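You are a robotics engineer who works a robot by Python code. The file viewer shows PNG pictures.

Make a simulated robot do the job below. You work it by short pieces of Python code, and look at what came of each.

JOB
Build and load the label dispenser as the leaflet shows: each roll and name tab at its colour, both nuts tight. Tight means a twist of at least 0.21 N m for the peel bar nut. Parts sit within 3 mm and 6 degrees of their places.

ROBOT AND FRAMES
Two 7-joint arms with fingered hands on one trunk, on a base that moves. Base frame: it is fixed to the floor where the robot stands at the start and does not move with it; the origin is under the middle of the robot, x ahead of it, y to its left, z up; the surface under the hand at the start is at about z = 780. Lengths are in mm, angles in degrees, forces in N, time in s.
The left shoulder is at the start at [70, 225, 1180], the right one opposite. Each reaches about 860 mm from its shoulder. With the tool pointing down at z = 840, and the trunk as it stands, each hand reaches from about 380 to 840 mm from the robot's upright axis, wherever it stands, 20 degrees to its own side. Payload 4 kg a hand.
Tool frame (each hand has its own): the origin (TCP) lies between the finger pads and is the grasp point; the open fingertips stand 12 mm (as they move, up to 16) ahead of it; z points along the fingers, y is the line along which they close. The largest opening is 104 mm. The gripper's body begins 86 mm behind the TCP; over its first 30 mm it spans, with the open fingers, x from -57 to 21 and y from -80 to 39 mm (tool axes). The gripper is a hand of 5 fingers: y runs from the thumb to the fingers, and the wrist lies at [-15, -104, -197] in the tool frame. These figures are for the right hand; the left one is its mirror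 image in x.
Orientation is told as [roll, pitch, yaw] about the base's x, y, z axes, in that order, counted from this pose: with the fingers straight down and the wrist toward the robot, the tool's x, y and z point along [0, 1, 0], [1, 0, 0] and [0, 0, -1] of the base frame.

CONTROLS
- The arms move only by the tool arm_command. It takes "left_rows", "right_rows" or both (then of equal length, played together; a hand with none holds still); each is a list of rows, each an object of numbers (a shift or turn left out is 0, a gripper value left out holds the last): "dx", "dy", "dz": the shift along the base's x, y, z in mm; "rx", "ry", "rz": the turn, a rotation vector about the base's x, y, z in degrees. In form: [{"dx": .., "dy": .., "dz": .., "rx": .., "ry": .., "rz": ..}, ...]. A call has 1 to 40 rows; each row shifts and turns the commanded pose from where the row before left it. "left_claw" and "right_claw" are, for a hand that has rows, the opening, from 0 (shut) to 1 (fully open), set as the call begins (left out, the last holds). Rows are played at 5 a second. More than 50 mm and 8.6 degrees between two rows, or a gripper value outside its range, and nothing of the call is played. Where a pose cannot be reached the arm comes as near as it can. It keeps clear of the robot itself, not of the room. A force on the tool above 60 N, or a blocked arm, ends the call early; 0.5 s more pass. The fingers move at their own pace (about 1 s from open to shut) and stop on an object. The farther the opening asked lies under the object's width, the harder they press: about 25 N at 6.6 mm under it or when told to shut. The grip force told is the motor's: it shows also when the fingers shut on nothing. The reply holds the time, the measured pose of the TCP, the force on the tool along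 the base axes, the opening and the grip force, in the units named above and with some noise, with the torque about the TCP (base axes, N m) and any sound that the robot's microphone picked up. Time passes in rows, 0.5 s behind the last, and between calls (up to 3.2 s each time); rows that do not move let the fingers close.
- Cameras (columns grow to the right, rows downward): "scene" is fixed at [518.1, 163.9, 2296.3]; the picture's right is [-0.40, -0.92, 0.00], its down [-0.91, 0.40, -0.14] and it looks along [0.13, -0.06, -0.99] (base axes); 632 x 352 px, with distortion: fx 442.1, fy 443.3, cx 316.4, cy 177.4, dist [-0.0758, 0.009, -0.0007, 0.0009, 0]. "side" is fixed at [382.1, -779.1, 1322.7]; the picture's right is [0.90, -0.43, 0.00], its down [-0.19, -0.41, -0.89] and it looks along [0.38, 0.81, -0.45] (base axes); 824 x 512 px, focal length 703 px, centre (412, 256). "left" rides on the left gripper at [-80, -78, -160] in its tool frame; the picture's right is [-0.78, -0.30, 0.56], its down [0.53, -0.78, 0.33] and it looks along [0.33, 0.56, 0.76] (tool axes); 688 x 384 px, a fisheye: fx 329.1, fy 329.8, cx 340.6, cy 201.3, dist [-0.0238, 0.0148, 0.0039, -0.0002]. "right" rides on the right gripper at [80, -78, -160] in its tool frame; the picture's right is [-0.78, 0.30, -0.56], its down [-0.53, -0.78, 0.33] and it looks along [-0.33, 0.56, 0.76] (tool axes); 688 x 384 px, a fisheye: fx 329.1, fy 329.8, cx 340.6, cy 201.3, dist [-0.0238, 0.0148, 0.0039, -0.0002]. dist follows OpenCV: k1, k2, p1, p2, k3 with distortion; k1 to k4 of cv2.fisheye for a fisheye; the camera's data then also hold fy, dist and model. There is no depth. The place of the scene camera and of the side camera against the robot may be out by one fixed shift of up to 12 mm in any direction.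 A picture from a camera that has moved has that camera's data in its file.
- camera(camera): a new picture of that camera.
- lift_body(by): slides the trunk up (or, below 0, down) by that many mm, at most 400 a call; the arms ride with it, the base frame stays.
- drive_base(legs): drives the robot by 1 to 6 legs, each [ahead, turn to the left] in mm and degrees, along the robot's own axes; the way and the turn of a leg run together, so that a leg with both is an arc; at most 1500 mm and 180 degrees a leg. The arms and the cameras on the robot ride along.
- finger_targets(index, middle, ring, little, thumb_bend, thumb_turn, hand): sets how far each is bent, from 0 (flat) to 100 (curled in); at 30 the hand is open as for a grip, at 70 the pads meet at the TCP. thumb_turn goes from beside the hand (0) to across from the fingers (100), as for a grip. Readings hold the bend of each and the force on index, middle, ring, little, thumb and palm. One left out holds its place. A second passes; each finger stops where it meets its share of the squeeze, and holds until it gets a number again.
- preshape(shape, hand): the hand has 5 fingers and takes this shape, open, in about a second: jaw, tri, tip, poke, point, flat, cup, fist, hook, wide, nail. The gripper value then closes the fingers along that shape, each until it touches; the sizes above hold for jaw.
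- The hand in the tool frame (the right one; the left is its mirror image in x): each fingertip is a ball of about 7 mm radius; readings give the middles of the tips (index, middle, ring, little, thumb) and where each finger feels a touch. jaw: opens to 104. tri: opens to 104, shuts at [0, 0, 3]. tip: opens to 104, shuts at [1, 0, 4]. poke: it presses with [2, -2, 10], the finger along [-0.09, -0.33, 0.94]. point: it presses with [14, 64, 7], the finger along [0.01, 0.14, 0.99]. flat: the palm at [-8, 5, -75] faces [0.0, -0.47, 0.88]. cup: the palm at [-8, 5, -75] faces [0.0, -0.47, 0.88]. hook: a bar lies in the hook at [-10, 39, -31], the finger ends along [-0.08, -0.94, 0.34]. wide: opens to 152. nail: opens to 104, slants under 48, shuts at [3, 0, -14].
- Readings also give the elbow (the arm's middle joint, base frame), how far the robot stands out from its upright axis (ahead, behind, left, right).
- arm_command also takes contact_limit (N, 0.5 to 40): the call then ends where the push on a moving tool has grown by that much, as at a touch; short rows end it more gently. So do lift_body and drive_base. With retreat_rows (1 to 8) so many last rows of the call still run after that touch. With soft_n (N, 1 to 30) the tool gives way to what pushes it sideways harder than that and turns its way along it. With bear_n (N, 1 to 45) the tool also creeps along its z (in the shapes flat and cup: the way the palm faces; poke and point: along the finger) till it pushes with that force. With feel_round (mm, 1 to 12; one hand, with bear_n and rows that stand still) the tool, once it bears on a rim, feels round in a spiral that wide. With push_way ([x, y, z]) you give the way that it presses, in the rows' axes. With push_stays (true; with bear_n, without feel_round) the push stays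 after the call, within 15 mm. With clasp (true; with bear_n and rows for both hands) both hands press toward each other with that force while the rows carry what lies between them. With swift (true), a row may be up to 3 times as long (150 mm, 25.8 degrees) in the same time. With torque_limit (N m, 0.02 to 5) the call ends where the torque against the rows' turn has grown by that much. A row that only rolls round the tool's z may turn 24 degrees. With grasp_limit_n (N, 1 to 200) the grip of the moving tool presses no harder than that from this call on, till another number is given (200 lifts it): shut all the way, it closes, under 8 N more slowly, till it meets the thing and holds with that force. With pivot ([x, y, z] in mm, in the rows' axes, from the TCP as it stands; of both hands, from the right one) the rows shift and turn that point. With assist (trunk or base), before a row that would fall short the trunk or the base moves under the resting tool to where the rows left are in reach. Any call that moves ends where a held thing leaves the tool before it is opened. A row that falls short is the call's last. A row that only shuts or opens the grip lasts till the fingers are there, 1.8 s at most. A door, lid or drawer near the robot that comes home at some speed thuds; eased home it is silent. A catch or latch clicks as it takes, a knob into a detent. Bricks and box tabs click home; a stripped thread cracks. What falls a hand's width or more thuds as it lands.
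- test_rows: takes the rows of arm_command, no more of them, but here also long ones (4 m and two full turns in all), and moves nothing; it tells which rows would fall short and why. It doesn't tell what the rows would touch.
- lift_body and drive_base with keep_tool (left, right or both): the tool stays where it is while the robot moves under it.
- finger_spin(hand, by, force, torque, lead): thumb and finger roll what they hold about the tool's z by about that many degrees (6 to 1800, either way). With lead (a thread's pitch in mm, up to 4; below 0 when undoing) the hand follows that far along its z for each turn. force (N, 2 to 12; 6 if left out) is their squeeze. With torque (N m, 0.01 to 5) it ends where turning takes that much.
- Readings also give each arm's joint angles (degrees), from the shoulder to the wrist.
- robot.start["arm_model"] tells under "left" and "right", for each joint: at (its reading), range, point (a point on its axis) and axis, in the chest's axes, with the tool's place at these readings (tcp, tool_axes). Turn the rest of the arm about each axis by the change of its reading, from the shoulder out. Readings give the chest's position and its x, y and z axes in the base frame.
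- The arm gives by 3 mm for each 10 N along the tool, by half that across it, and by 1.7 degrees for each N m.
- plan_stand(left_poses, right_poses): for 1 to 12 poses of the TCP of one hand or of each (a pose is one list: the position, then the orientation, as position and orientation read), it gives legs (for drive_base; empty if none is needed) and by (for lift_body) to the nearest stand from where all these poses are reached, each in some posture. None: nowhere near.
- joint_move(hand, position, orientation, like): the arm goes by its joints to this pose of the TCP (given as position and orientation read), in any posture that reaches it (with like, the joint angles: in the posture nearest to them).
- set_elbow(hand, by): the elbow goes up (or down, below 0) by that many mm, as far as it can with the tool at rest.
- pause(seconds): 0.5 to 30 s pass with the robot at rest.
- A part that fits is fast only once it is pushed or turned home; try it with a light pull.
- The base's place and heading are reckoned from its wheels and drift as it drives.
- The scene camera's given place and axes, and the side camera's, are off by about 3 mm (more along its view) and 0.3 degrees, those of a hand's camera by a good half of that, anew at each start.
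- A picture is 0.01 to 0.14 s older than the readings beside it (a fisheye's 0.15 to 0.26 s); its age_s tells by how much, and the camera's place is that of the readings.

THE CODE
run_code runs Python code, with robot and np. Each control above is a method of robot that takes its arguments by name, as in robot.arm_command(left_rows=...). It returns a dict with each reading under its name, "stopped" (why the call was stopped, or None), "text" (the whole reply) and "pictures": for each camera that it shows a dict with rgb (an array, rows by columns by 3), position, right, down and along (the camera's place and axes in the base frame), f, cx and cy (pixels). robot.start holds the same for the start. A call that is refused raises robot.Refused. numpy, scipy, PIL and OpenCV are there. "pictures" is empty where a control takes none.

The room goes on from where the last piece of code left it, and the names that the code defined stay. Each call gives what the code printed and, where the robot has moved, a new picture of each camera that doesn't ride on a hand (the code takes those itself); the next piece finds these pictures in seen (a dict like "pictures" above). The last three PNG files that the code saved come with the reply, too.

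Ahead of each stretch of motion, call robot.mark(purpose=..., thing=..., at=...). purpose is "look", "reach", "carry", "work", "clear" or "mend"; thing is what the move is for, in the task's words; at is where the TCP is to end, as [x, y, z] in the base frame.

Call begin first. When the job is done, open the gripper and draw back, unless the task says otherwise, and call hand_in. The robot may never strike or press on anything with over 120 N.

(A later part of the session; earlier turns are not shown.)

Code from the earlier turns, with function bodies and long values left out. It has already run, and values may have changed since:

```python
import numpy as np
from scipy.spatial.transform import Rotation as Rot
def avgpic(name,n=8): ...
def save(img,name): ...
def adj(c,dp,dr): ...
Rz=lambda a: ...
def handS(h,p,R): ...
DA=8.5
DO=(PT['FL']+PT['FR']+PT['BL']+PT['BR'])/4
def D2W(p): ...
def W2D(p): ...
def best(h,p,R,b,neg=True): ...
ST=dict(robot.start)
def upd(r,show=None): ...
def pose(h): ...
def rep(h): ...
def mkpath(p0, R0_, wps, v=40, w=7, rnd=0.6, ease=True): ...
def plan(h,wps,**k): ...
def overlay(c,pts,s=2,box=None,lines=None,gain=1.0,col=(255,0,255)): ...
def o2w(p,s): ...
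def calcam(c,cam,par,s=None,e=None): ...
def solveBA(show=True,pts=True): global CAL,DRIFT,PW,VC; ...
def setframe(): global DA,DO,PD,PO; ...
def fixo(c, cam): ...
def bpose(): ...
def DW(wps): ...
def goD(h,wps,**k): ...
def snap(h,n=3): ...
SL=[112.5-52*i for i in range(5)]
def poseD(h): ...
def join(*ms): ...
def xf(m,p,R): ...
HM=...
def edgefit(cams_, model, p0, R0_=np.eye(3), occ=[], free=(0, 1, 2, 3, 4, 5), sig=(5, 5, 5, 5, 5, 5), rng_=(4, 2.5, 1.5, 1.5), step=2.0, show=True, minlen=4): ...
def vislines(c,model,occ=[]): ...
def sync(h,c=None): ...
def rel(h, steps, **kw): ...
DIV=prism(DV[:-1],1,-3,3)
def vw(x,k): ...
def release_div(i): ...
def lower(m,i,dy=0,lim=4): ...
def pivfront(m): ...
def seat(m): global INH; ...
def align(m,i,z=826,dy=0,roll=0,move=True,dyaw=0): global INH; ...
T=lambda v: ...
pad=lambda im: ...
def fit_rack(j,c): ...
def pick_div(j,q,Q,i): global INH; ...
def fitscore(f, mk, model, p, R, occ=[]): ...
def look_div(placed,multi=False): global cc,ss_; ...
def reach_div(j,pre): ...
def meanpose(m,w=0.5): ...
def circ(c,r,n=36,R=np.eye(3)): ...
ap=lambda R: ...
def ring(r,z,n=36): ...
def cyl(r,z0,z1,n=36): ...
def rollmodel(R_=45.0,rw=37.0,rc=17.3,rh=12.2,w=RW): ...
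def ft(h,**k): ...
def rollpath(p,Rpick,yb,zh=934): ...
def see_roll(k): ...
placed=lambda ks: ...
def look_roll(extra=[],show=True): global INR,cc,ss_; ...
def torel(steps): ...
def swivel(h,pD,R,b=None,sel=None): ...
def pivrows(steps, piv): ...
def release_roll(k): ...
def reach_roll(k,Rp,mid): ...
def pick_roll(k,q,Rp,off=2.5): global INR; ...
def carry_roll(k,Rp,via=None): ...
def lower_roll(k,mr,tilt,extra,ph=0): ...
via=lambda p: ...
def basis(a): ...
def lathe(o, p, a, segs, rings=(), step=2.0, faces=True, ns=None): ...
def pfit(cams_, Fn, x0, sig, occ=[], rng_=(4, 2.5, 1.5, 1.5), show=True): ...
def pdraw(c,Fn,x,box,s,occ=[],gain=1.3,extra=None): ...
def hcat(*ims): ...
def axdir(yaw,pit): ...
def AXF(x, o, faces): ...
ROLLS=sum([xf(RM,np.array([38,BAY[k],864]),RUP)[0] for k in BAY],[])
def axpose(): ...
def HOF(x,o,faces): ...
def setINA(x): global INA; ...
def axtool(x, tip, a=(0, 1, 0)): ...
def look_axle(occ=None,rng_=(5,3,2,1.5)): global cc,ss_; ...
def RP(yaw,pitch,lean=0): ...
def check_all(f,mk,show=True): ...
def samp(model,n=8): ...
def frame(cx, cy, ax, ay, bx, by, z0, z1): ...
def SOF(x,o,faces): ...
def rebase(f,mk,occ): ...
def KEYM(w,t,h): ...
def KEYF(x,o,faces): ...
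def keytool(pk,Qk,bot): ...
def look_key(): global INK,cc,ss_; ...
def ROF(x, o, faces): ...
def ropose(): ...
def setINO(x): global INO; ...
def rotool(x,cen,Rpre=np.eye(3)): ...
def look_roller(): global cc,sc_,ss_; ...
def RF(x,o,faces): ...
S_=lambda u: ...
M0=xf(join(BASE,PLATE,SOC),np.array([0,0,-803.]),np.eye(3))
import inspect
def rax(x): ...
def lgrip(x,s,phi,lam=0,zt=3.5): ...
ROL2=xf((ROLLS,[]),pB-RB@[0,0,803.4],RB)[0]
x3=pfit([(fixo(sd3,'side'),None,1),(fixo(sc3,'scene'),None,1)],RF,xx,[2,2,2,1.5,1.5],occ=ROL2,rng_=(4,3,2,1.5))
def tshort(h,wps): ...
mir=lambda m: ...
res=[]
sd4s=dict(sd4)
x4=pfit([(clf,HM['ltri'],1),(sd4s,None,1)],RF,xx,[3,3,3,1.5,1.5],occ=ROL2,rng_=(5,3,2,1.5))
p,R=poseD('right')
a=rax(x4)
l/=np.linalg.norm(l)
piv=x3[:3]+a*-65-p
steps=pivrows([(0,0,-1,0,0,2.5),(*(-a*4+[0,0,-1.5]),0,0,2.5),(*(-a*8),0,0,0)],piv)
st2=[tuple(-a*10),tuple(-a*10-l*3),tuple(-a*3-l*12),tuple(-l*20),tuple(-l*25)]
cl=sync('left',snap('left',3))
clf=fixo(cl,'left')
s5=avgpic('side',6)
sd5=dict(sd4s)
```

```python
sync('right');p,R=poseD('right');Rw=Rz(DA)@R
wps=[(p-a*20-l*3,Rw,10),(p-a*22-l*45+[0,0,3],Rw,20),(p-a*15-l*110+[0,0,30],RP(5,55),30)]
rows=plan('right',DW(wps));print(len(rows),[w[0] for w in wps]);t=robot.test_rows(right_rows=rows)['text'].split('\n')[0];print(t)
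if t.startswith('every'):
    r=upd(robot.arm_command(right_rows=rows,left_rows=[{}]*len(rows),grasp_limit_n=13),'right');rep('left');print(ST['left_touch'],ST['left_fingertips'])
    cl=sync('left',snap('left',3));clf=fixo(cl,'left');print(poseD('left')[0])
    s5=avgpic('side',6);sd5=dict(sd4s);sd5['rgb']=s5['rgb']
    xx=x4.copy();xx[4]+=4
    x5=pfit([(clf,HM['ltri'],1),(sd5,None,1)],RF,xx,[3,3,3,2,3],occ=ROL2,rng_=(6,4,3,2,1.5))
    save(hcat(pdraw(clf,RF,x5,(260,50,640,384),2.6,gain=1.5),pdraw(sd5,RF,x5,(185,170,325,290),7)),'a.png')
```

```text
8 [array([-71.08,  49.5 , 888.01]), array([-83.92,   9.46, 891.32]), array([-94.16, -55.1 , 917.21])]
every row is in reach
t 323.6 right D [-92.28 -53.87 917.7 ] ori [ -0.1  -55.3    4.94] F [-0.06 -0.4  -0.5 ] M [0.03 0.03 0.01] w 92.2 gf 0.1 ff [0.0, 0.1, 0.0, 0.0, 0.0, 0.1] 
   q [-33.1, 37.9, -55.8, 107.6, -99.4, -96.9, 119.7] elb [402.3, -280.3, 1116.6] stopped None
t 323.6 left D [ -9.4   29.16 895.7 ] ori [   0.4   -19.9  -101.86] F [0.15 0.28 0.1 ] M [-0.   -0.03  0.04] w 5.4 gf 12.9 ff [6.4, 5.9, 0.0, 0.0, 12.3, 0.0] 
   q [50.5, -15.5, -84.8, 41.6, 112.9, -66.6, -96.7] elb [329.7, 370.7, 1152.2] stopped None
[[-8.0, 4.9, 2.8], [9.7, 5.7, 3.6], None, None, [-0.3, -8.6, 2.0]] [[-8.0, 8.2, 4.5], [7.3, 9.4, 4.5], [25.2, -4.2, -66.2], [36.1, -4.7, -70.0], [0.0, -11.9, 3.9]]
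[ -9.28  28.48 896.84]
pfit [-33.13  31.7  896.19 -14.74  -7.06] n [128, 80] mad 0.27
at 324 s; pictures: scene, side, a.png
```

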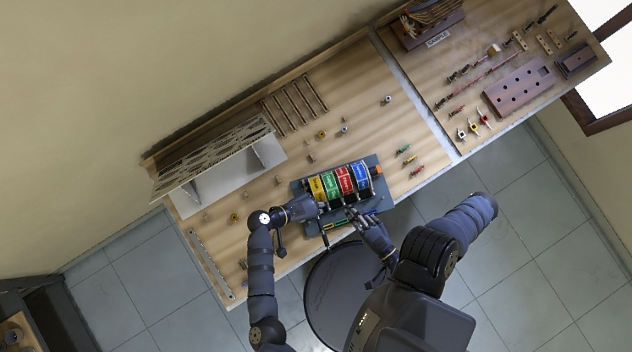

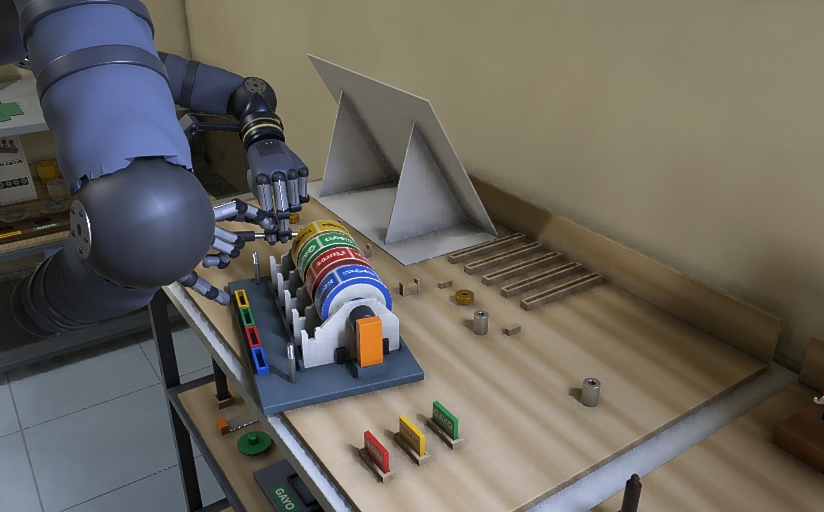

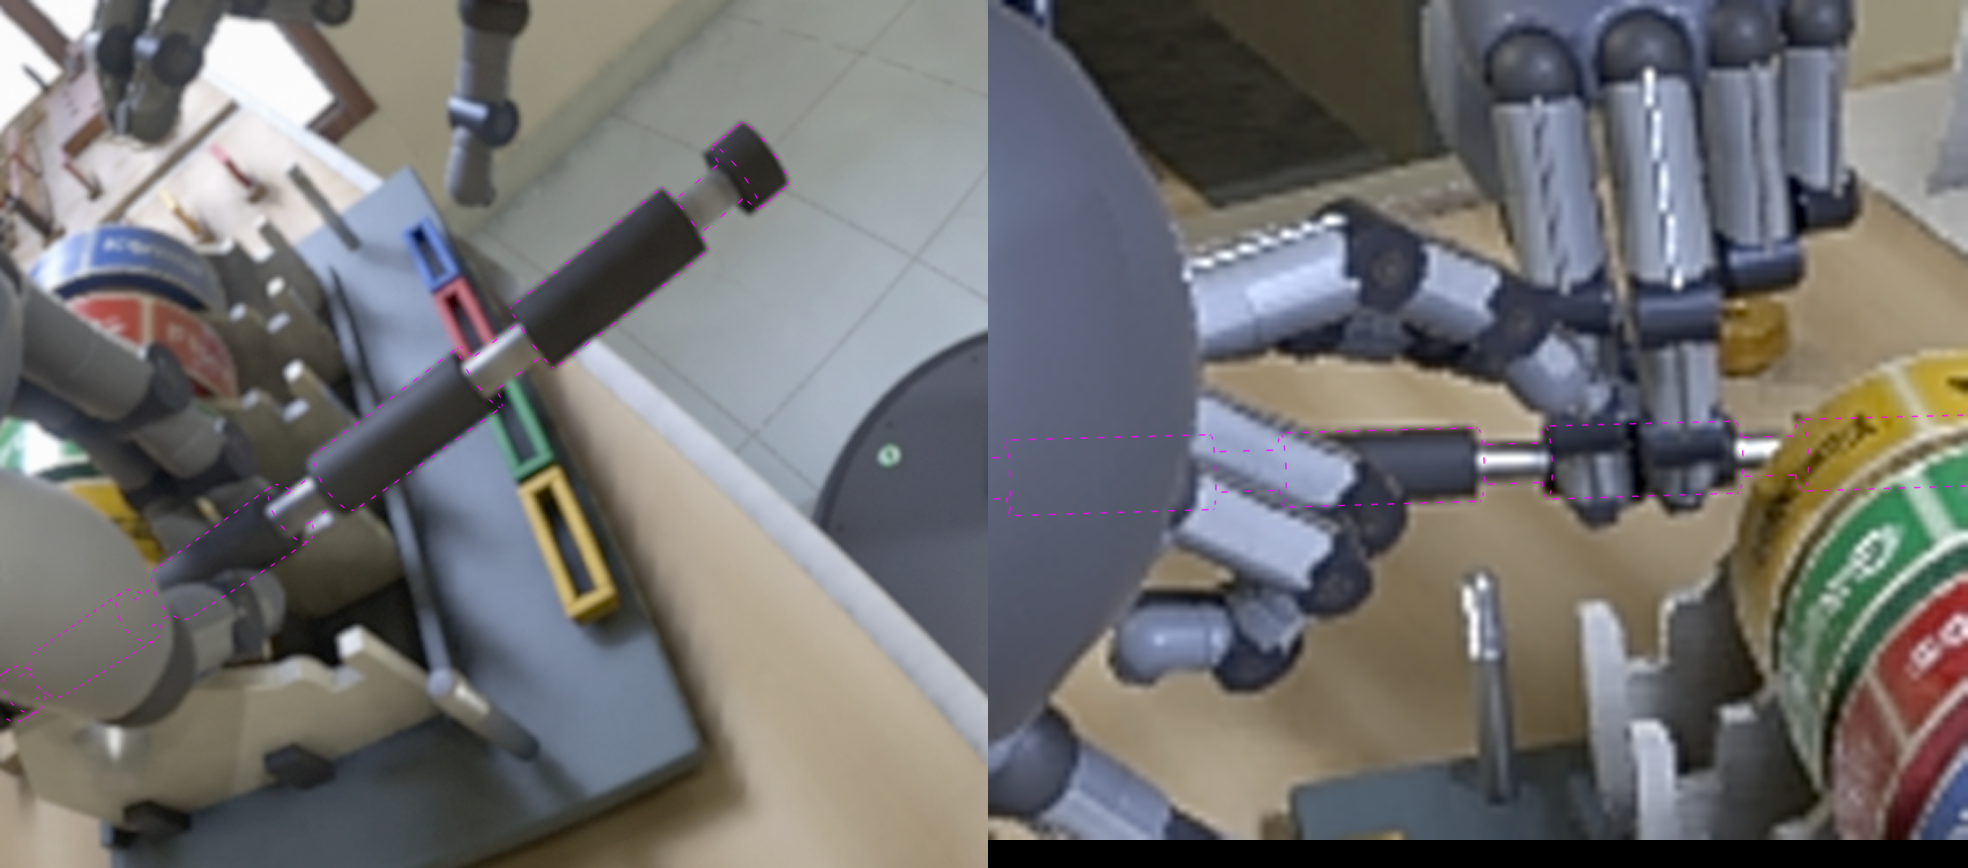

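```python
pl,Rl=poseD('left');INL=(Rl.T@(x5[:3]-pl),Rl.T@rax(x5));print(INL)
a=rax(x5);l=np.cross([0,0,1],a);l/=np.linalg.norm(l)
robot.mark(purpose='mend',thing='roller',at=[float(v) for v in D2W(pl+[0,0,50])])
st=[(0,0,4,*(-l*0.6))]*2+[(0,0,5,*(-l*0.8))]*6
print(robot.test_rows(left_rows=torel(st))['text'].split('\n')[0])
r=rel('left',st,contact_limit=3);print(ST['left_touch'],ST['left_fingertips'])
cl=sync('left',snap('left',3));clf=fixo(cl,'left');pl,Rl=poseD('left')
def lrol():
    pl,Rl=poseD('left');a=Rl@INL[1];return np.r_[pl+Rl@INL[0],np.degrees(np.arctan2(a[1],a[0])),np.degrees(np.arcsin(a[2]))]
s5=avgpic('side',6);sd5=dict(sd4s);sd5['rgb']=s5['rgb'];print(lrol())
x6=pfit([(clf,HM['ltri'],1),(sd5,None,1)],RF,lrol(),[3,3,3,2,3],occ=ROL2,rng_=(6,4,3,2,1.5))
save(hcat(pdraw(clf,RF,x6,(260,50,640,384),2.6,gain=1.5),pdraw(sd5,RF,x6,(215,150,365,280),6)),'a.png')
```

```text
(array([-24.01,   1.43,   1.05]), array([0.99, 0.  , 0.14]))
every row is in reach
t 325.7 left D [ -9.01  25.86 931.5 ] ori [   6.8   -20.   -104.06] F [-0.11  0.62 -0.7 ] M [-0.02 -0.01 -0.05] w 5.2 gf 13.4 ff [6.4, 5.8, 0.0, 0.1, 11.6, 0.1] 
   q [51.8, -9.1, -83.8, 57.0, 110.0, -61.6, -91.6] elb [319.3, 404.1, 1148.6] stopped None
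[[-8.1, 5.3, 3.5], [8.2, 5.9, 3.6], None, None, [0.9, -8.2, 1.0]] [[-8.0, 8.2, 4.5], [7.3, 9.4, 4.5], [25.2, -4.2, -66.2], [36.1, -4.7, -70.0], [0.6, -12.0, 2.5]]
[-31.43  30.   929.29 -14.56  -1.08]
pfit [-30.92  31.68 930.23 -14.79   0.86] n [136, 130] mad 0.23
at 326 s; pictures: scene, side, a.png
```

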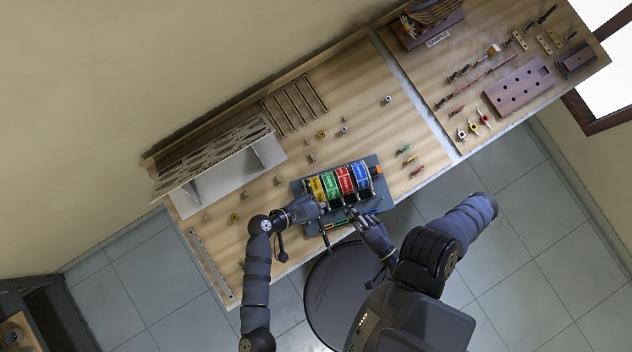

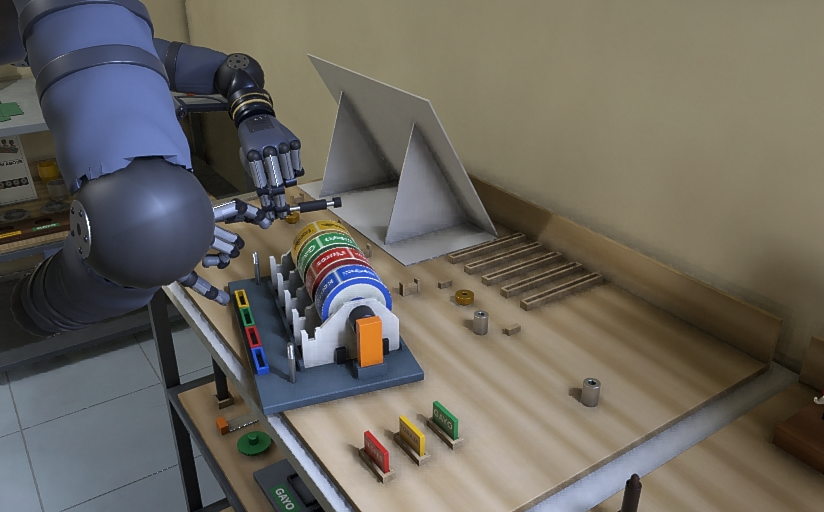

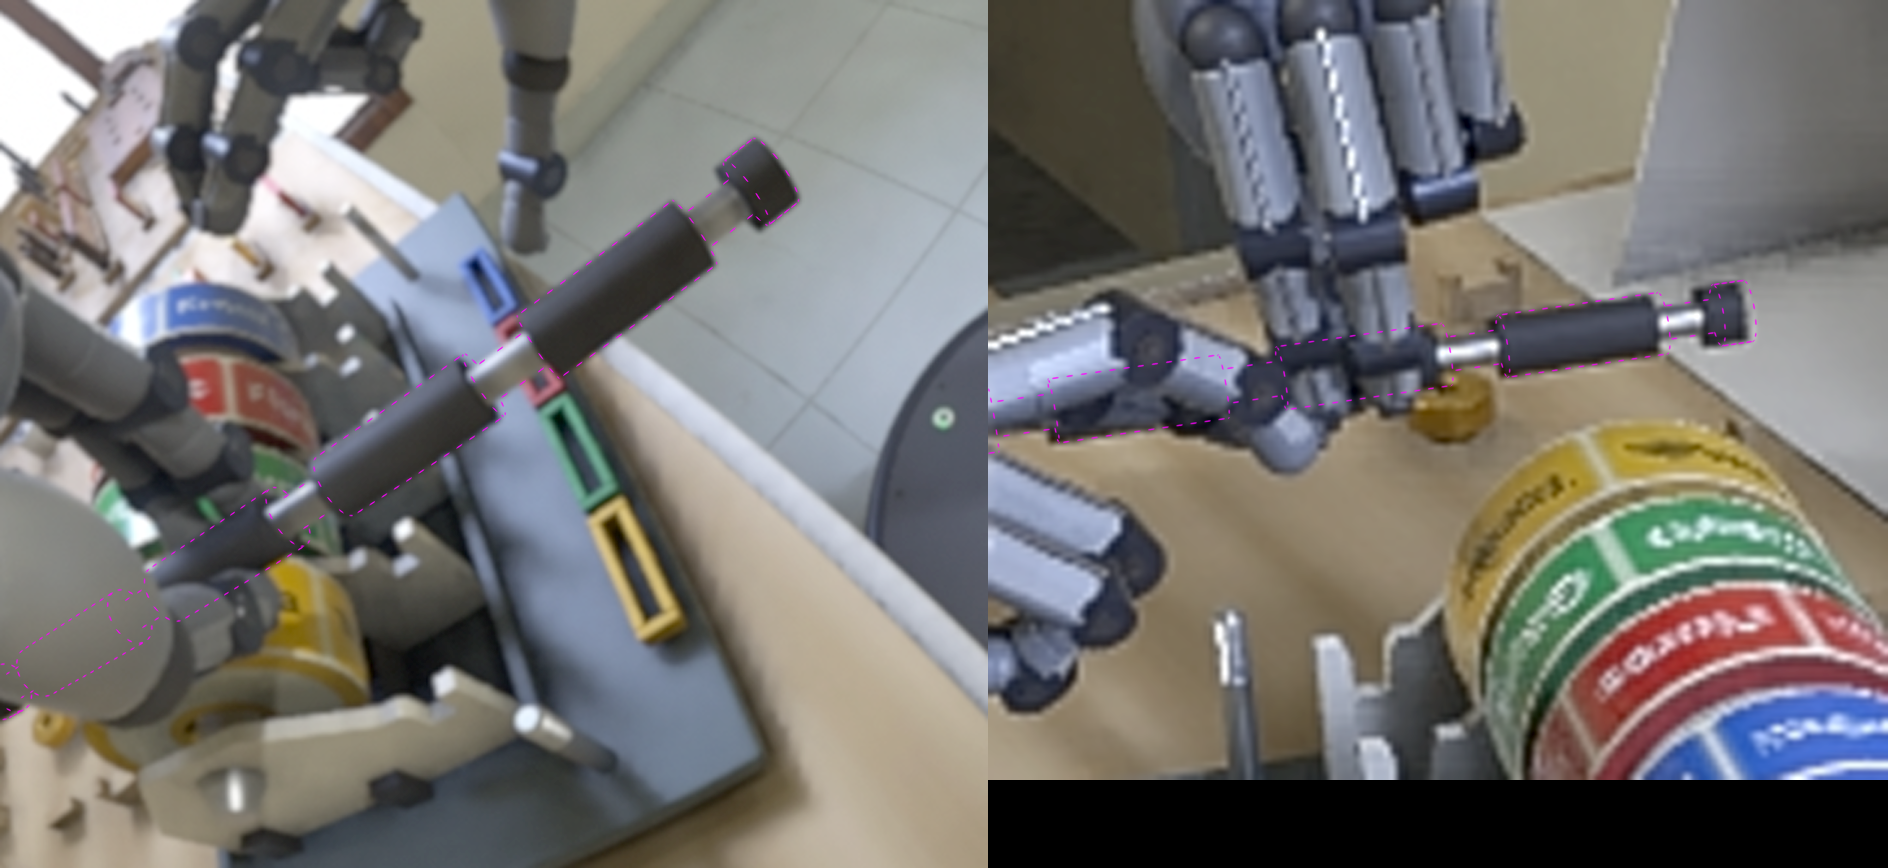

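```python
pl,Rl=poseD('left');INL=(Rl.T@(x6[:3]-pl),Rl.T@rax(x6));print(INL)
b0=bpose();print(b0,b0[2]-DA)
for hd in(0,-5,-10,-15):
    b=[b0[0],b0[1],DA+hd,b0[3]];print(hd,[ (round(m[0]),None if m[2] is None else m[2].round(0).tolist()) for m in [best('left',D2W([-24,-47,846]),RP(-13.5,61,5),b),best('left',D2W([-45,-42,950]),RP(-13.5,48,5),b)]])
wps=[([-20,90,960],RP(-85,25,5)),([-55,190,968],RP(-30,35,5)),([-88,240,965],RP(29.5,48,5))]
path=mkpath(*pose('left'),DW(wps),v=35,w=7.5)
pr,Rr=pose('right');S,rr=handS('right',pr,Rr)
for q,Q in path:
    E=np.array([q+Q@(INL[0]+INL[1]*s) for s in np.linspace(-118,118,13)])
    print(W2D(E[0]).round(0),W2D(E[-1]).round(0),'to right hand',(np.linalg.norm(E[:,None]-S[None],axis=2)-rr).min().round(0))
print(robot.test_rows(left_rows=plan('left',DW(wps),v=35,w=7.5))['text'].split('\n')[0])
```

```text
(array([-23.75,   0.1 ,  -0.41]), array([0.99, 0.02, 0.11]))
[176.7, 75.8, np.float64(41.65162031874219), 1348.4] 32.793029082898016
0 [(24, [12.0, 1.0, -89.0, 59.0, -92.0, -79.0, 121.0]), (34, [16.0, 11.0, -91.0, 100.0, -69.0, -80.0, 88.0])]
-5 [(27, [13.0, 4.0, -89.0, 62.0, -89.0, -83.0, 120.0]), (37, [9.0, 14.0, -82.0, 102.0, -74.0, -77.0, 86.0])]
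-10 [(29, [10.0, 6.0, -84.0, 65.0, -90.0, -84.0, 119.0]), (37, [1.0, 14.0, -73.0, 104.0, -80.0, -74.0, 85.0])]
-15 [(31, [5.0, 8.0, -75.0, 67.0, -96.0, -83.0, 119.0]), (38, [-3.0, 15.0, -68.0, 105.0, -82.0, -74.0, 85.0])]
[-149.   65.  933.] [ 82.  16. 936.] to right hand 88.0
[-155.   72.  944.] [ 80.  50. 946.] to right hand 105.0
[-160.   78.  956.] [ 75.  85. 954.] to right hand 106.0
[-163.   77.  960.] [ 70. 113. 959.] to right hand 104.0
[-164.   72.  959.] [ 63. 137. 961.] to right hand 101.0
[-162.   69.  960.] [ 55. 161. 962.] to right hand 101.0
[-159.   66.  961.] [ 45. 185. 963.] to right hand 103.0
[-153.   65.  962.] [ 35. 207. 964.] to right hand 101.0
[-146.   64.  963.] [ 23. 229. 965.] to right hand 100.0
[-138.   66.  965.] [  9. 250. 966.] to right hand 101.0
[-127.   67.  967.] [ -4. 269. 966.] to right hand 103.0
[-116.   66.  965.] [-18. 281. 967.] to right hand 105.0
[-103.   66.  963.] [-33. 292. 968.] to right hand 103.0
[-90.  68. 962.] [-48. 301. 968.] to right hand 105.0
[-77.  73. 961.] [-64. 308. 968.] to right hand 110.0
[-63.  79. 961.] [-79. 314. 968.] to right hand 119.0
[-50.  87. 961.] [-95. 319. 967.] to right hand 130.0
[-37.  98. 962.] [-110.  322.  966.] to right hand 145.0
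[-25. 110. 963.] [-124.  324.  965.] to right hand 160.0
[-20. 116. 964.] [-130.  324.  964.] to right hand 168.0
every row is in reach
at 326 s; pictures: scene, side
```

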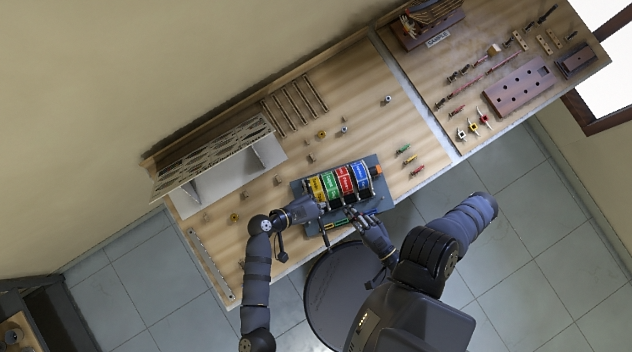

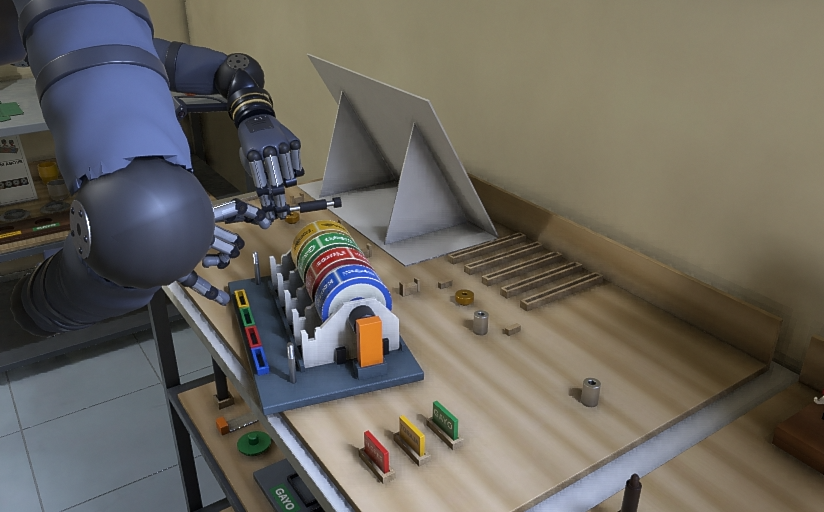

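```python
robot.mark(purpose='carry',thing='roller',at=[float(v) for v in D2W(wps[-1][0])])
goD('left',wps,v=35,w=7.5);print(ST['left_fingertips'])
cl=sync('left',snap('left',3));clf=fixo(cl,'left');print(lrol())
s5=avgpic('side',4);sd5=dict(sd4s);sd5['rgb']=s5['rgb']
x6=pfit([(clf,HM['ltri'],1)],RF,lrol(),[1,1,1,4,4],rng_=(10,6,4,3,2,1.5))
pl,Rl=poseD('left');print(Rl.T@(x6[:3]-pl),Rl.T@rax(x6))
save(pdraw(clf,RF,x6,(0,0,688,384),2,gain=1.3),'a.png')
```

```text
t 330.8 left D [-88.76 240.8  965.  ] ori [  5.3  -47.8   29.14] F [-0.4   0.67 -1.7 ] M [0.08 0.03 0.03] w 5.7 gf 13.5 ff [5.1, 5.5, 0.0, 0.0, 10.6, 0.0] 
   q [30.1, 15.8, -103.6, 107.0, 122.0, 102.0, -87.3] elb [151.3, 446.8, 1065.2] stopped None
[[-8.0, 8.2, 4.5], [7.3, 9.4, 4.5], [25.2, -4.2, -66.2], [36.1, -4.7, -70.0], [-0.1, -11.3, 1.9]]
[-75.6  219.61 965.1  117.62   0.11]
pfit [-77.45 218.51 966.54 118.15  -0.6 ] n [145] mad 0.16
[-23.58  -0.27  -2.97] [0.99 0.   0.11]
at 331 s; pictures: scene, side, a.png
```

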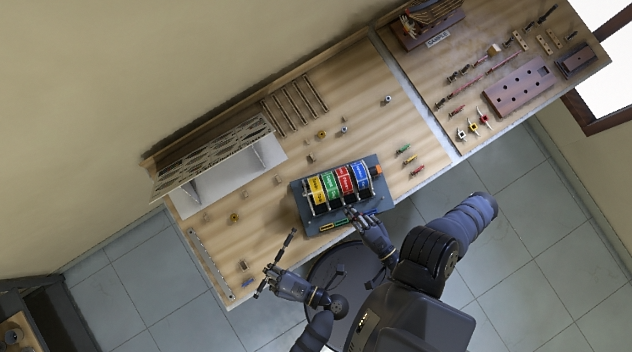

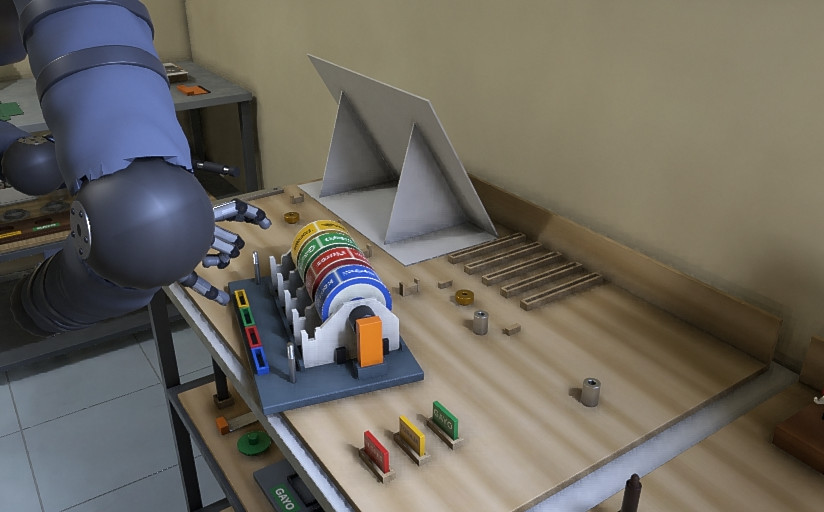

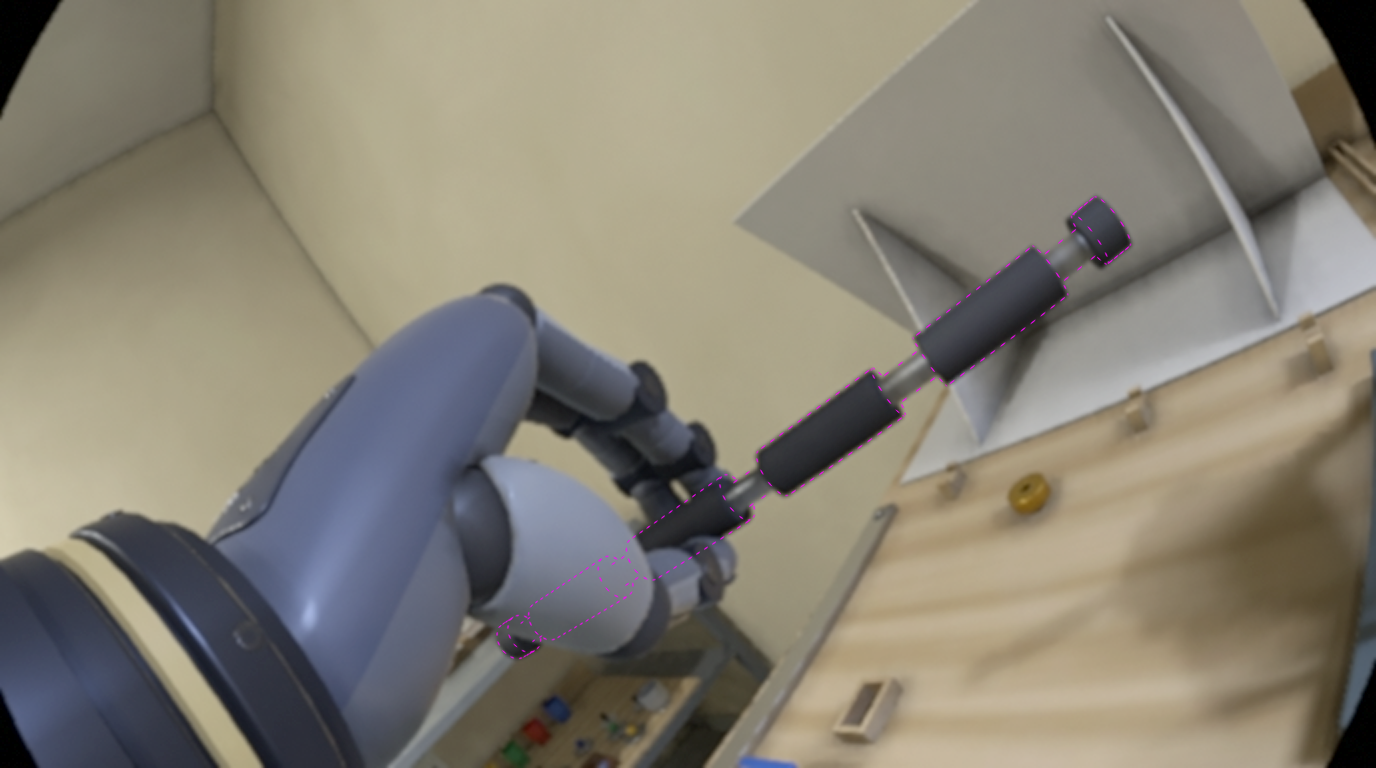

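```python
INL=(Rl.T@(x6[:3]-pl),Rl.T@rax(x6))
sd_pre=avgpic('side',10);sc_pre=avgpic('scene',16)
robot.mark(purpose='carry',thing='roller',at=[float(v) for v in D2W([-42,-22,965])])
r=upd(robot.drive_base(legs=[[0,-40]]),'left');rep('right');print(bpose(),bpose()[2]-DA,ST['left_fingertips'])
cl=sync('left',snap('left',4));clf=fixo(cl,'left');print(lrol())
x6=pfit([(clf,HM['ltri'],1)],RF,lrol(),[1,1,1,4,4],rng_=(6,4,3,2,1.5))
pl,Rl=poseD('left');print(Rl.T@(x6[:3]-pl),Rl.T@rax(x6))
save(pdraw(clf,RF,x6,(0,0,688,384),2.4,gain=1.3,extra=vislines(clf,xf(M0,*res[0]),ROL2)),'a.png')
```

```text
t 333.2 left D [-42.01 -26.79 965.7 ] ori [  5.3  -47.8  -11.96] F [-0.05  0.31 -0.9 ] M [ 0.05  0.01 -0.01] w 5.7 gf 12.9 ff [5.1, 5.4, 0.1, 0.0, 10.5, 0.0] 
   q [30.2, 15.9, -103.5, 107.2, 122.1, 101.9, -87.4] elb [404.6, 375.1, 1065.6] stopped None
t 333.2 right D [-239.47 -245.69  916.1 ] ori [ -0.2  -55.2  -35.96] F [-0.84 -0.17  0.6 ] M [-0.01 -0.06 -0.05] w 92.2 gf 0.0 ff [0.1, 0.0, 0.1, 0.0, 0.0, 0.0] 
   q [-33.1, 37.8, -55.8, 107.5, -99.4, -96.9, 119.8] elb [113.1, -337.4, 1116.2] stopped None
[177.0, 76.0, np.float64(0.704773021489273), 1348.3] -8.1538182143549 [[-8.0, 8.2, 4.5], [7.3, 9.4, 4.5], [25.2, -4.2, -66.2], [36.1, -4.7, -70.0], [-0.1, -11.3, 1.9]]
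[-46.98 -50.84 966.9   76.97  -0.57]
pfit [-46.9  -50.73 967.01  76.83  -0.7 ] n [147] mad 0.25
[-23.44  -0.15  -2.99] [0.99 0.   0.11]
at 333 s; pictures: scene, side, a.png
```

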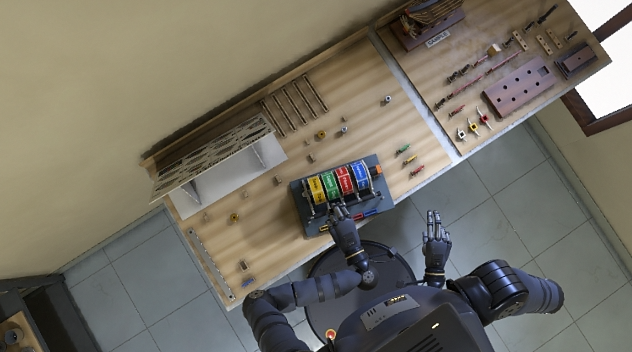

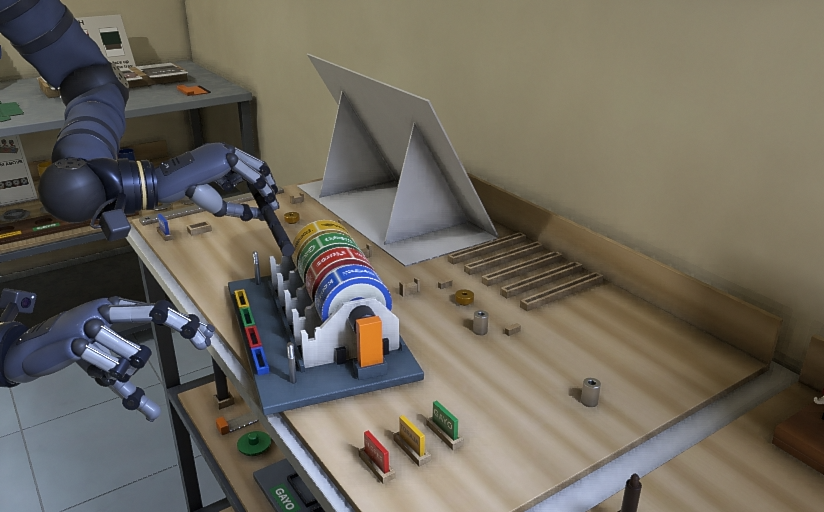

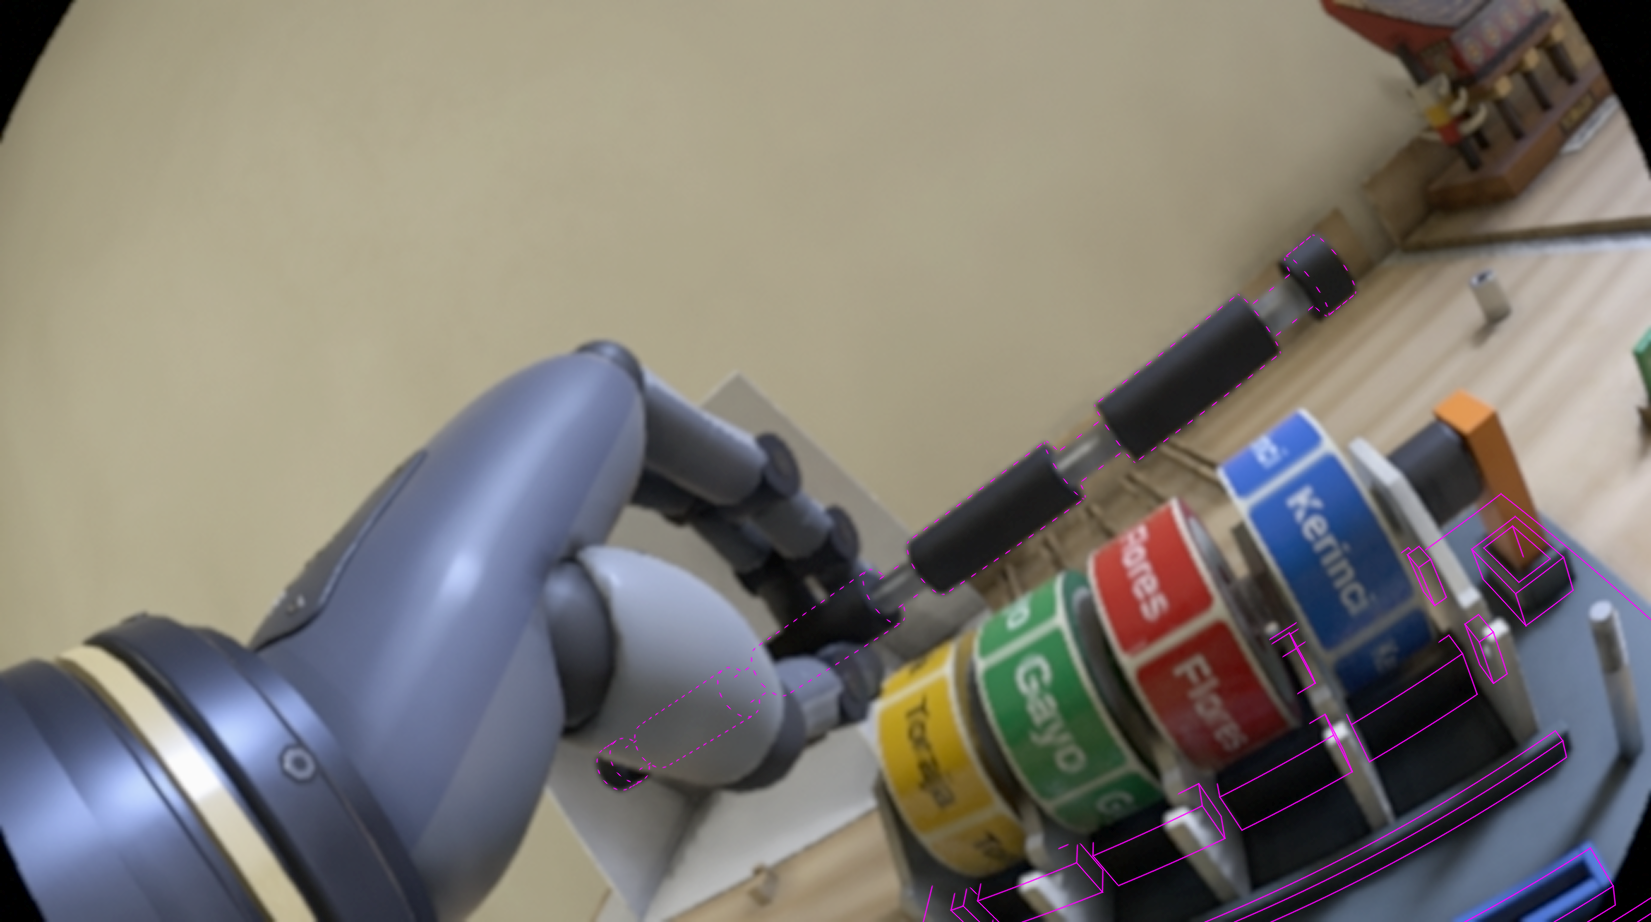

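```python
INL=(Rl.T@(x6[:3]-pl),Rl.T@rax(x6))
DA0,DO0=DA,DO.copy();print(DA0,DO0)
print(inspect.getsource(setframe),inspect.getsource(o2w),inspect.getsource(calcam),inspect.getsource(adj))
DVS=join(*[xf(DIV,np.array([-36.3,y+0.2,802.6]),np.eye(3)) for y in SL])
Z0=np.array([0,0,803.4])
def atpose(F,p,R): return xf((F,[]),p-R@Z0,R)[0]
cr=sync('right',snap('right',4));crf=fixo(cr,'right')
sd7=fixo(sd_pre,'side');sc7=fixo(sc_pre,'scene')
pB0=np.array([-7,-79,803.4]);RB0=Rz(-13.6);OC=atpose(ROLLS+DVS[0],pB0,RB0)
out={}
for nm,c,mk,fr in[('left',clf,HM['ltri'],(0,1,2,5)),('right',crf,HM['open'],(0,1,2,5)),('side',sd7,None,(0,1,5)),('scene',sc7,None,(0,1,5))]:
    bs=None
    for dx,dy in[(0,0),(-4,0),(4,0),(0,4),(0,-4),(-4,4),(-4,-4)]:
        try:
            q,Q=edgefit([(c,mk,1)],M0,pB0+[dx,dy,0],RB0,occ=OC,free=fr,sig=(5,5,1.5,1,1,1),rng_=(5,3,2,1.5),show=False)
            print(nm,(dx,dy),q,np.degrees(Rot.from_matrix(Q).as_rotvec())[2].round(2))
            if (dx,dy)==(0,0): out[nm]=(q,Q)
        except Exception as e: print(nm,e);break
save(overlay(clf,None,4,(340,140,688,384),vislines(clf,xf(M0,*out['left']),OC),1.4),'a.png')
save(overlay(crf,None,2,None,vislines(crf,xf(M0,pB0,RB0),OC),1.4),'b.png')
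save(hcat(overlay(sd7,None,5,(215,200,435,425),vislines(sd7,xf(M0,*out['side']),OC),1.3),overlay(sc7,None,8,(280,145,405,245),vislines(sc7,xf(M0,*out['scene']),OC),1.3)),'c.png')
```

```text
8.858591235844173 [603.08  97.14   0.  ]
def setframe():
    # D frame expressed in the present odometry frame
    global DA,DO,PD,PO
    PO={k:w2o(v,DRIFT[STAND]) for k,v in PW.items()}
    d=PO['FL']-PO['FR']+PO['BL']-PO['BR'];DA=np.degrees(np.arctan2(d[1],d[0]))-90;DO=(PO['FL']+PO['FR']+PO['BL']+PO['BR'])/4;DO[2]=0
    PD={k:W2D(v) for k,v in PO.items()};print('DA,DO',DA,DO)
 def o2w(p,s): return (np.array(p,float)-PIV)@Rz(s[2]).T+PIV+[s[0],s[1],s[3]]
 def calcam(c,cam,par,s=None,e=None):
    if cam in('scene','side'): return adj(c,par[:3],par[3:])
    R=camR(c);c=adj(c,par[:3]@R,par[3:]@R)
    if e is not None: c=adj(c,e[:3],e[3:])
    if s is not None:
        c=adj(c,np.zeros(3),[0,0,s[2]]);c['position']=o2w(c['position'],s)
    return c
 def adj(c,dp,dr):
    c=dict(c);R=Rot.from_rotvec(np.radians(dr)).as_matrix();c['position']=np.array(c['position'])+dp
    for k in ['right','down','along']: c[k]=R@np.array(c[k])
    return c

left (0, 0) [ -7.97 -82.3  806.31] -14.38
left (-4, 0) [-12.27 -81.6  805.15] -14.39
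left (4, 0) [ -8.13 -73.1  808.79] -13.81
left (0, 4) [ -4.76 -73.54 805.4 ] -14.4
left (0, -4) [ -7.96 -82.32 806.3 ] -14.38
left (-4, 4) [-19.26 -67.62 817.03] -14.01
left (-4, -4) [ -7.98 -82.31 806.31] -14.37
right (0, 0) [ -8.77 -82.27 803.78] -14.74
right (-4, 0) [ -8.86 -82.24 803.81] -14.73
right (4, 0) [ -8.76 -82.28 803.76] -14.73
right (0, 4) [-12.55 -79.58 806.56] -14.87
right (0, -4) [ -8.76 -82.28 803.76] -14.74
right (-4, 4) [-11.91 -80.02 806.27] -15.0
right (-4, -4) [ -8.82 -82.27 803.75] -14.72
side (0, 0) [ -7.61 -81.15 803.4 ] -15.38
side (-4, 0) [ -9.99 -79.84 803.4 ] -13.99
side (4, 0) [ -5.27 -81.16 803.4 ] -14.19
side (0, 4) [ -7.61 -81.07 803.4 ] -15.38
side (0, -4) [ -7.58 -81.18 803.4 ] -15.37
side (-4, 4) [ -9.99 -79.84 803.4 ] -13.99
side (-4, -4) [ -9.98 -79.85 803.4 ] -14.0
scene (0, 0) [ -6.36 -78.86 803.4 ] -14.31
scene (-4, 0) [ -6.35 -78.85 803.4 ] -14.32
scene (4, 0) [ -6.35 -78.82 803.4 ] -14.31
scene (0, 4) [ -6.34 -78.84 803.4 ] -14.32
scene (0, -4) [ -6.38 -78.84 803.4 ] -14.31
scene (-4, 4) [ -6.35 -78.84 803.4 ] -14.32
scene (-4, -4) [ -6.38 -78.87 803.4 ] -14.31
at 333 s; pictures: a.png, b.png
```

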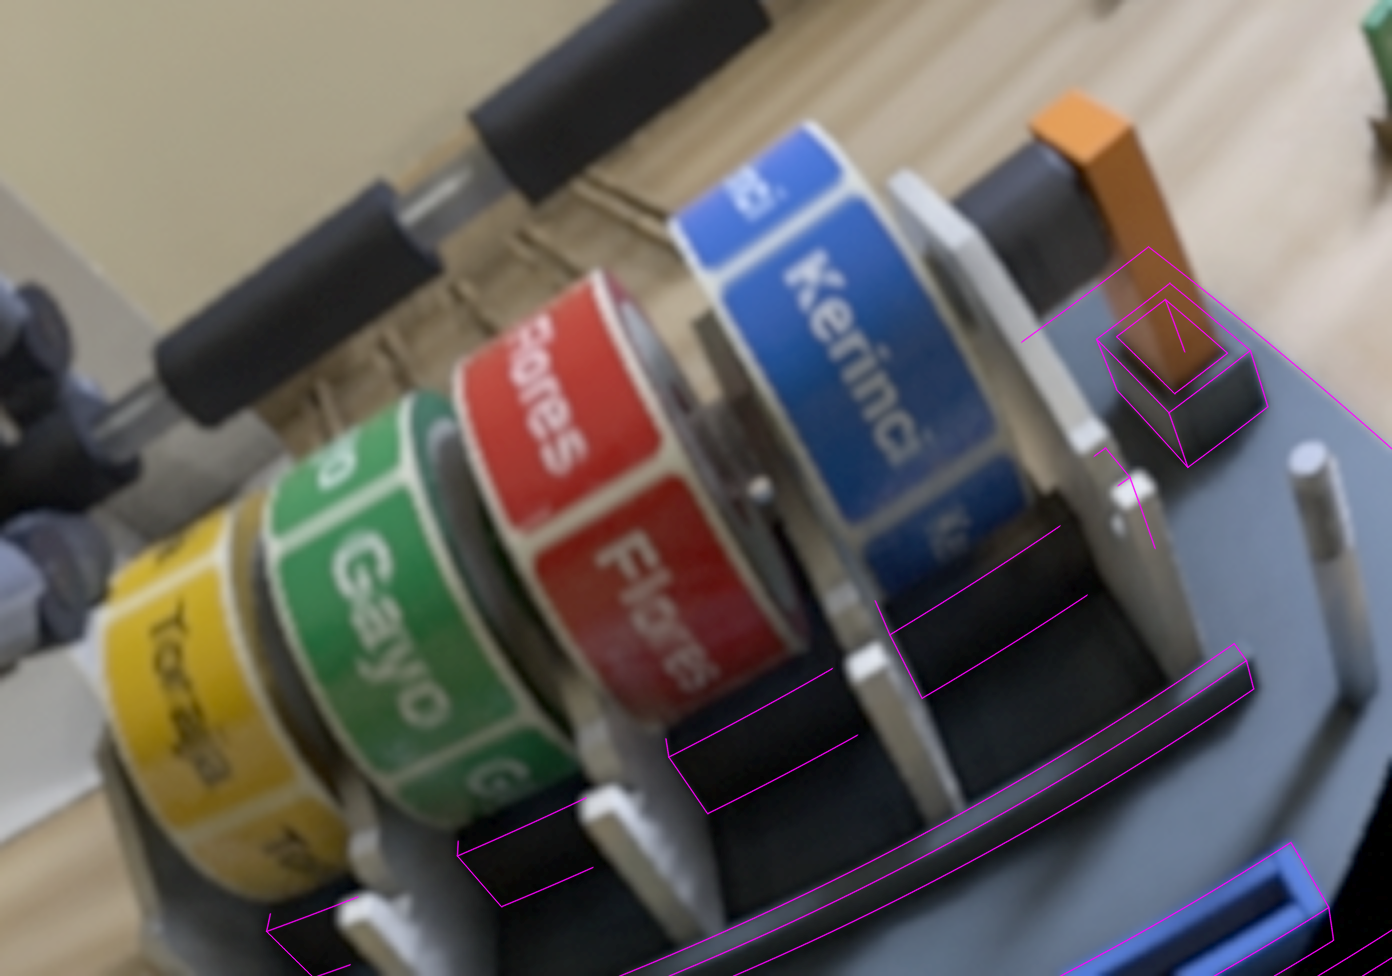

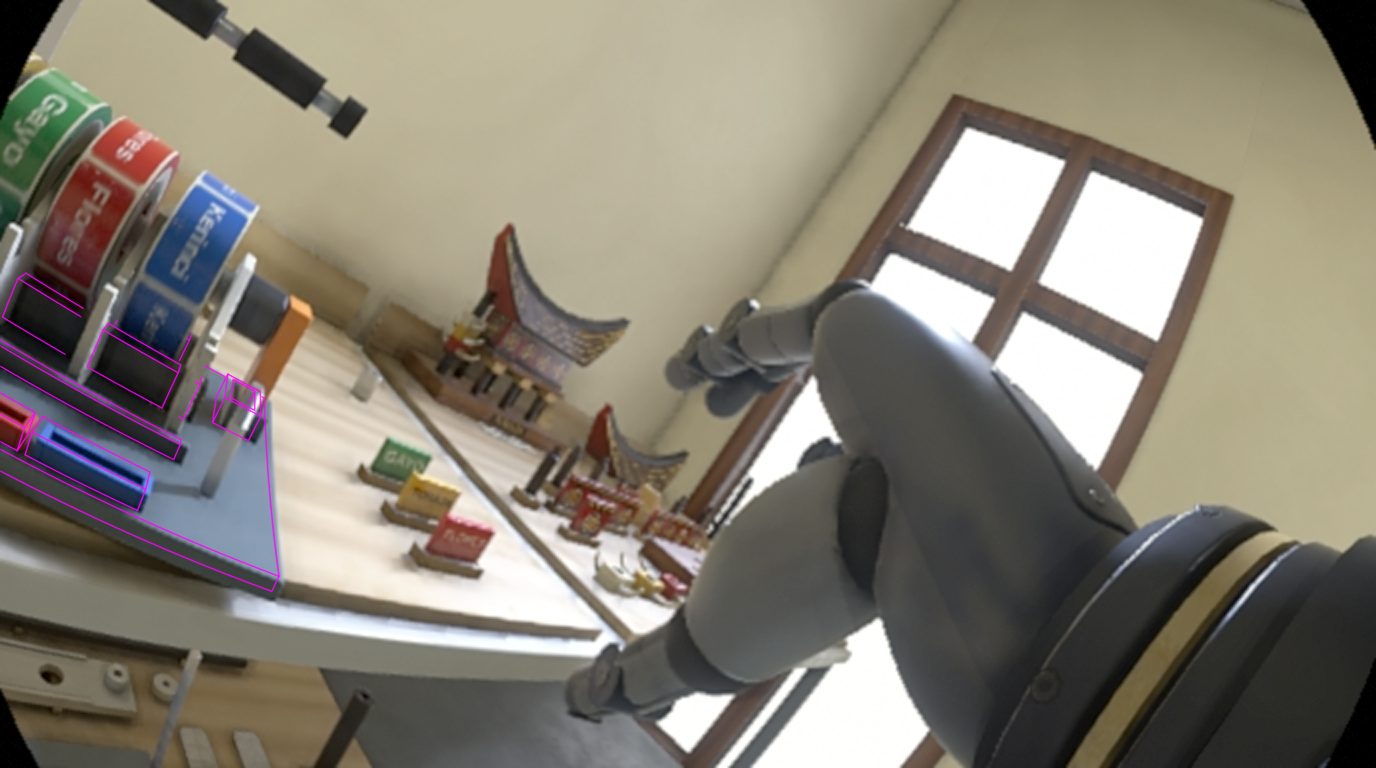

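```python
sh=Rz(DA0)@np.array([1.95-0.28,3.45,0]);DRIFT=np.vstack([DRIFT[:2],DRIFT[1]+[sh[0],sh[1],0.2,0]]);STAND=2
def D02W(p): return np.array(p,float)@Rz(DA0).T+DO0
DA=DA0-14.5;DO=D02W([-8.3,-82.3,0])
MD=xf(M0,Z0,np.eye(3));OCC=ROLLS+DVS[0]
def camfit(c,mk,fr,occ=OCC,sig=(2,2,2,.5,.5,.5),model=None,rng_=(3,2,1.5)):
    # camera moved so that the dispenser lies where the frame says
    m=model or M0;q,Q=edgefit([(c,mk,1)],m,Z0,occ=occ,free=fr,sig=sig,rng_=rng_,show=False)
    g=dict(c);A=Rz(DA)@Q.T@Rz(-DA);g['position']=D2W(Q.T@(W2D(c['position'])-q)+Z0)
    for k in('right','down','along'): g[k]=A@np.array(c[k])
    return g,q-Z0,Q
MV=join(M0,xf(DVS,-Z0,np.eye(3)))
for nm,c,mk,fr in[('left',clf,HM['ltri'],(0,1,2,5)),('left6',clf,HM['ltri'],(0,1,2,3,4,5)),('right',crf,HM['open'],(0,1,2,5)),('side',fixo(sd_pre,'side'),None,(0,1,5)),('scene',fixo(sc_pre,'scene'),None,(0,1,5))]:
    for m,oc in[(M0,OCC),(MV,ROLLS)]:
        g,q,Q=camfit(c,mk,fr,occ=oc,model=m);print(nm,q,np.degrees(Rot.from_matrix(Q).as_rotvec()))
    if nm=='side': gs=g
    if nm=='scene': gc=g
    if nm=='left6': gl=g
save(hcat(overlay(gs,None,5,(215,200,435,425),vislines(gs,xf(MV,Z0,np.eye(3)),ROLLS),1.3),overlay(gc,None,8,(280,145,405,245),vislines(gc,xf(MV,Z0,np.eye(3)),ROLLS),1.3)),'a.png')
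save(overlay(gl,None,4,(340,140,688,384),vislines(gl,xf(MV,Z0,np.eye(3)),ROLLS),1.4),'b.png')
print(lrol(),poseD('left')[0])
```

```text
left [0.57 0.03 2.69] [0.   0.   0.04]
left [-0.05  0.04  3.23] [ 0.   0.  -0.1]
left6 [-1.33 -0.16  4.27] [0.44 0.74 0.5 ]
left6 [-0.44  0.16  3.71] [0.25 0.21 0.04]
right [-0.5  -0.09  0.37] [ 0.    0.   -0.22]
right [-0.26 -0.23  0.2 ] [ 0.    0.   -0.28]
side [-0.57 -2.53  0.  ] [ 0.    0.   -1.06]
side [-0.49 -1.05  0.  ] [ 0.   0.  -1.3]
scene [-0.02  0.11  0.  ] [0. 0. 0.]
scene [-0.06 -0.41  0.  ] [ 0.    0.   -0.02]
[-45.28  20.9  967.01  91.33  -0.7 ] [-45.57  44.53 966.54]
at 333 s; pictures: b.png
```

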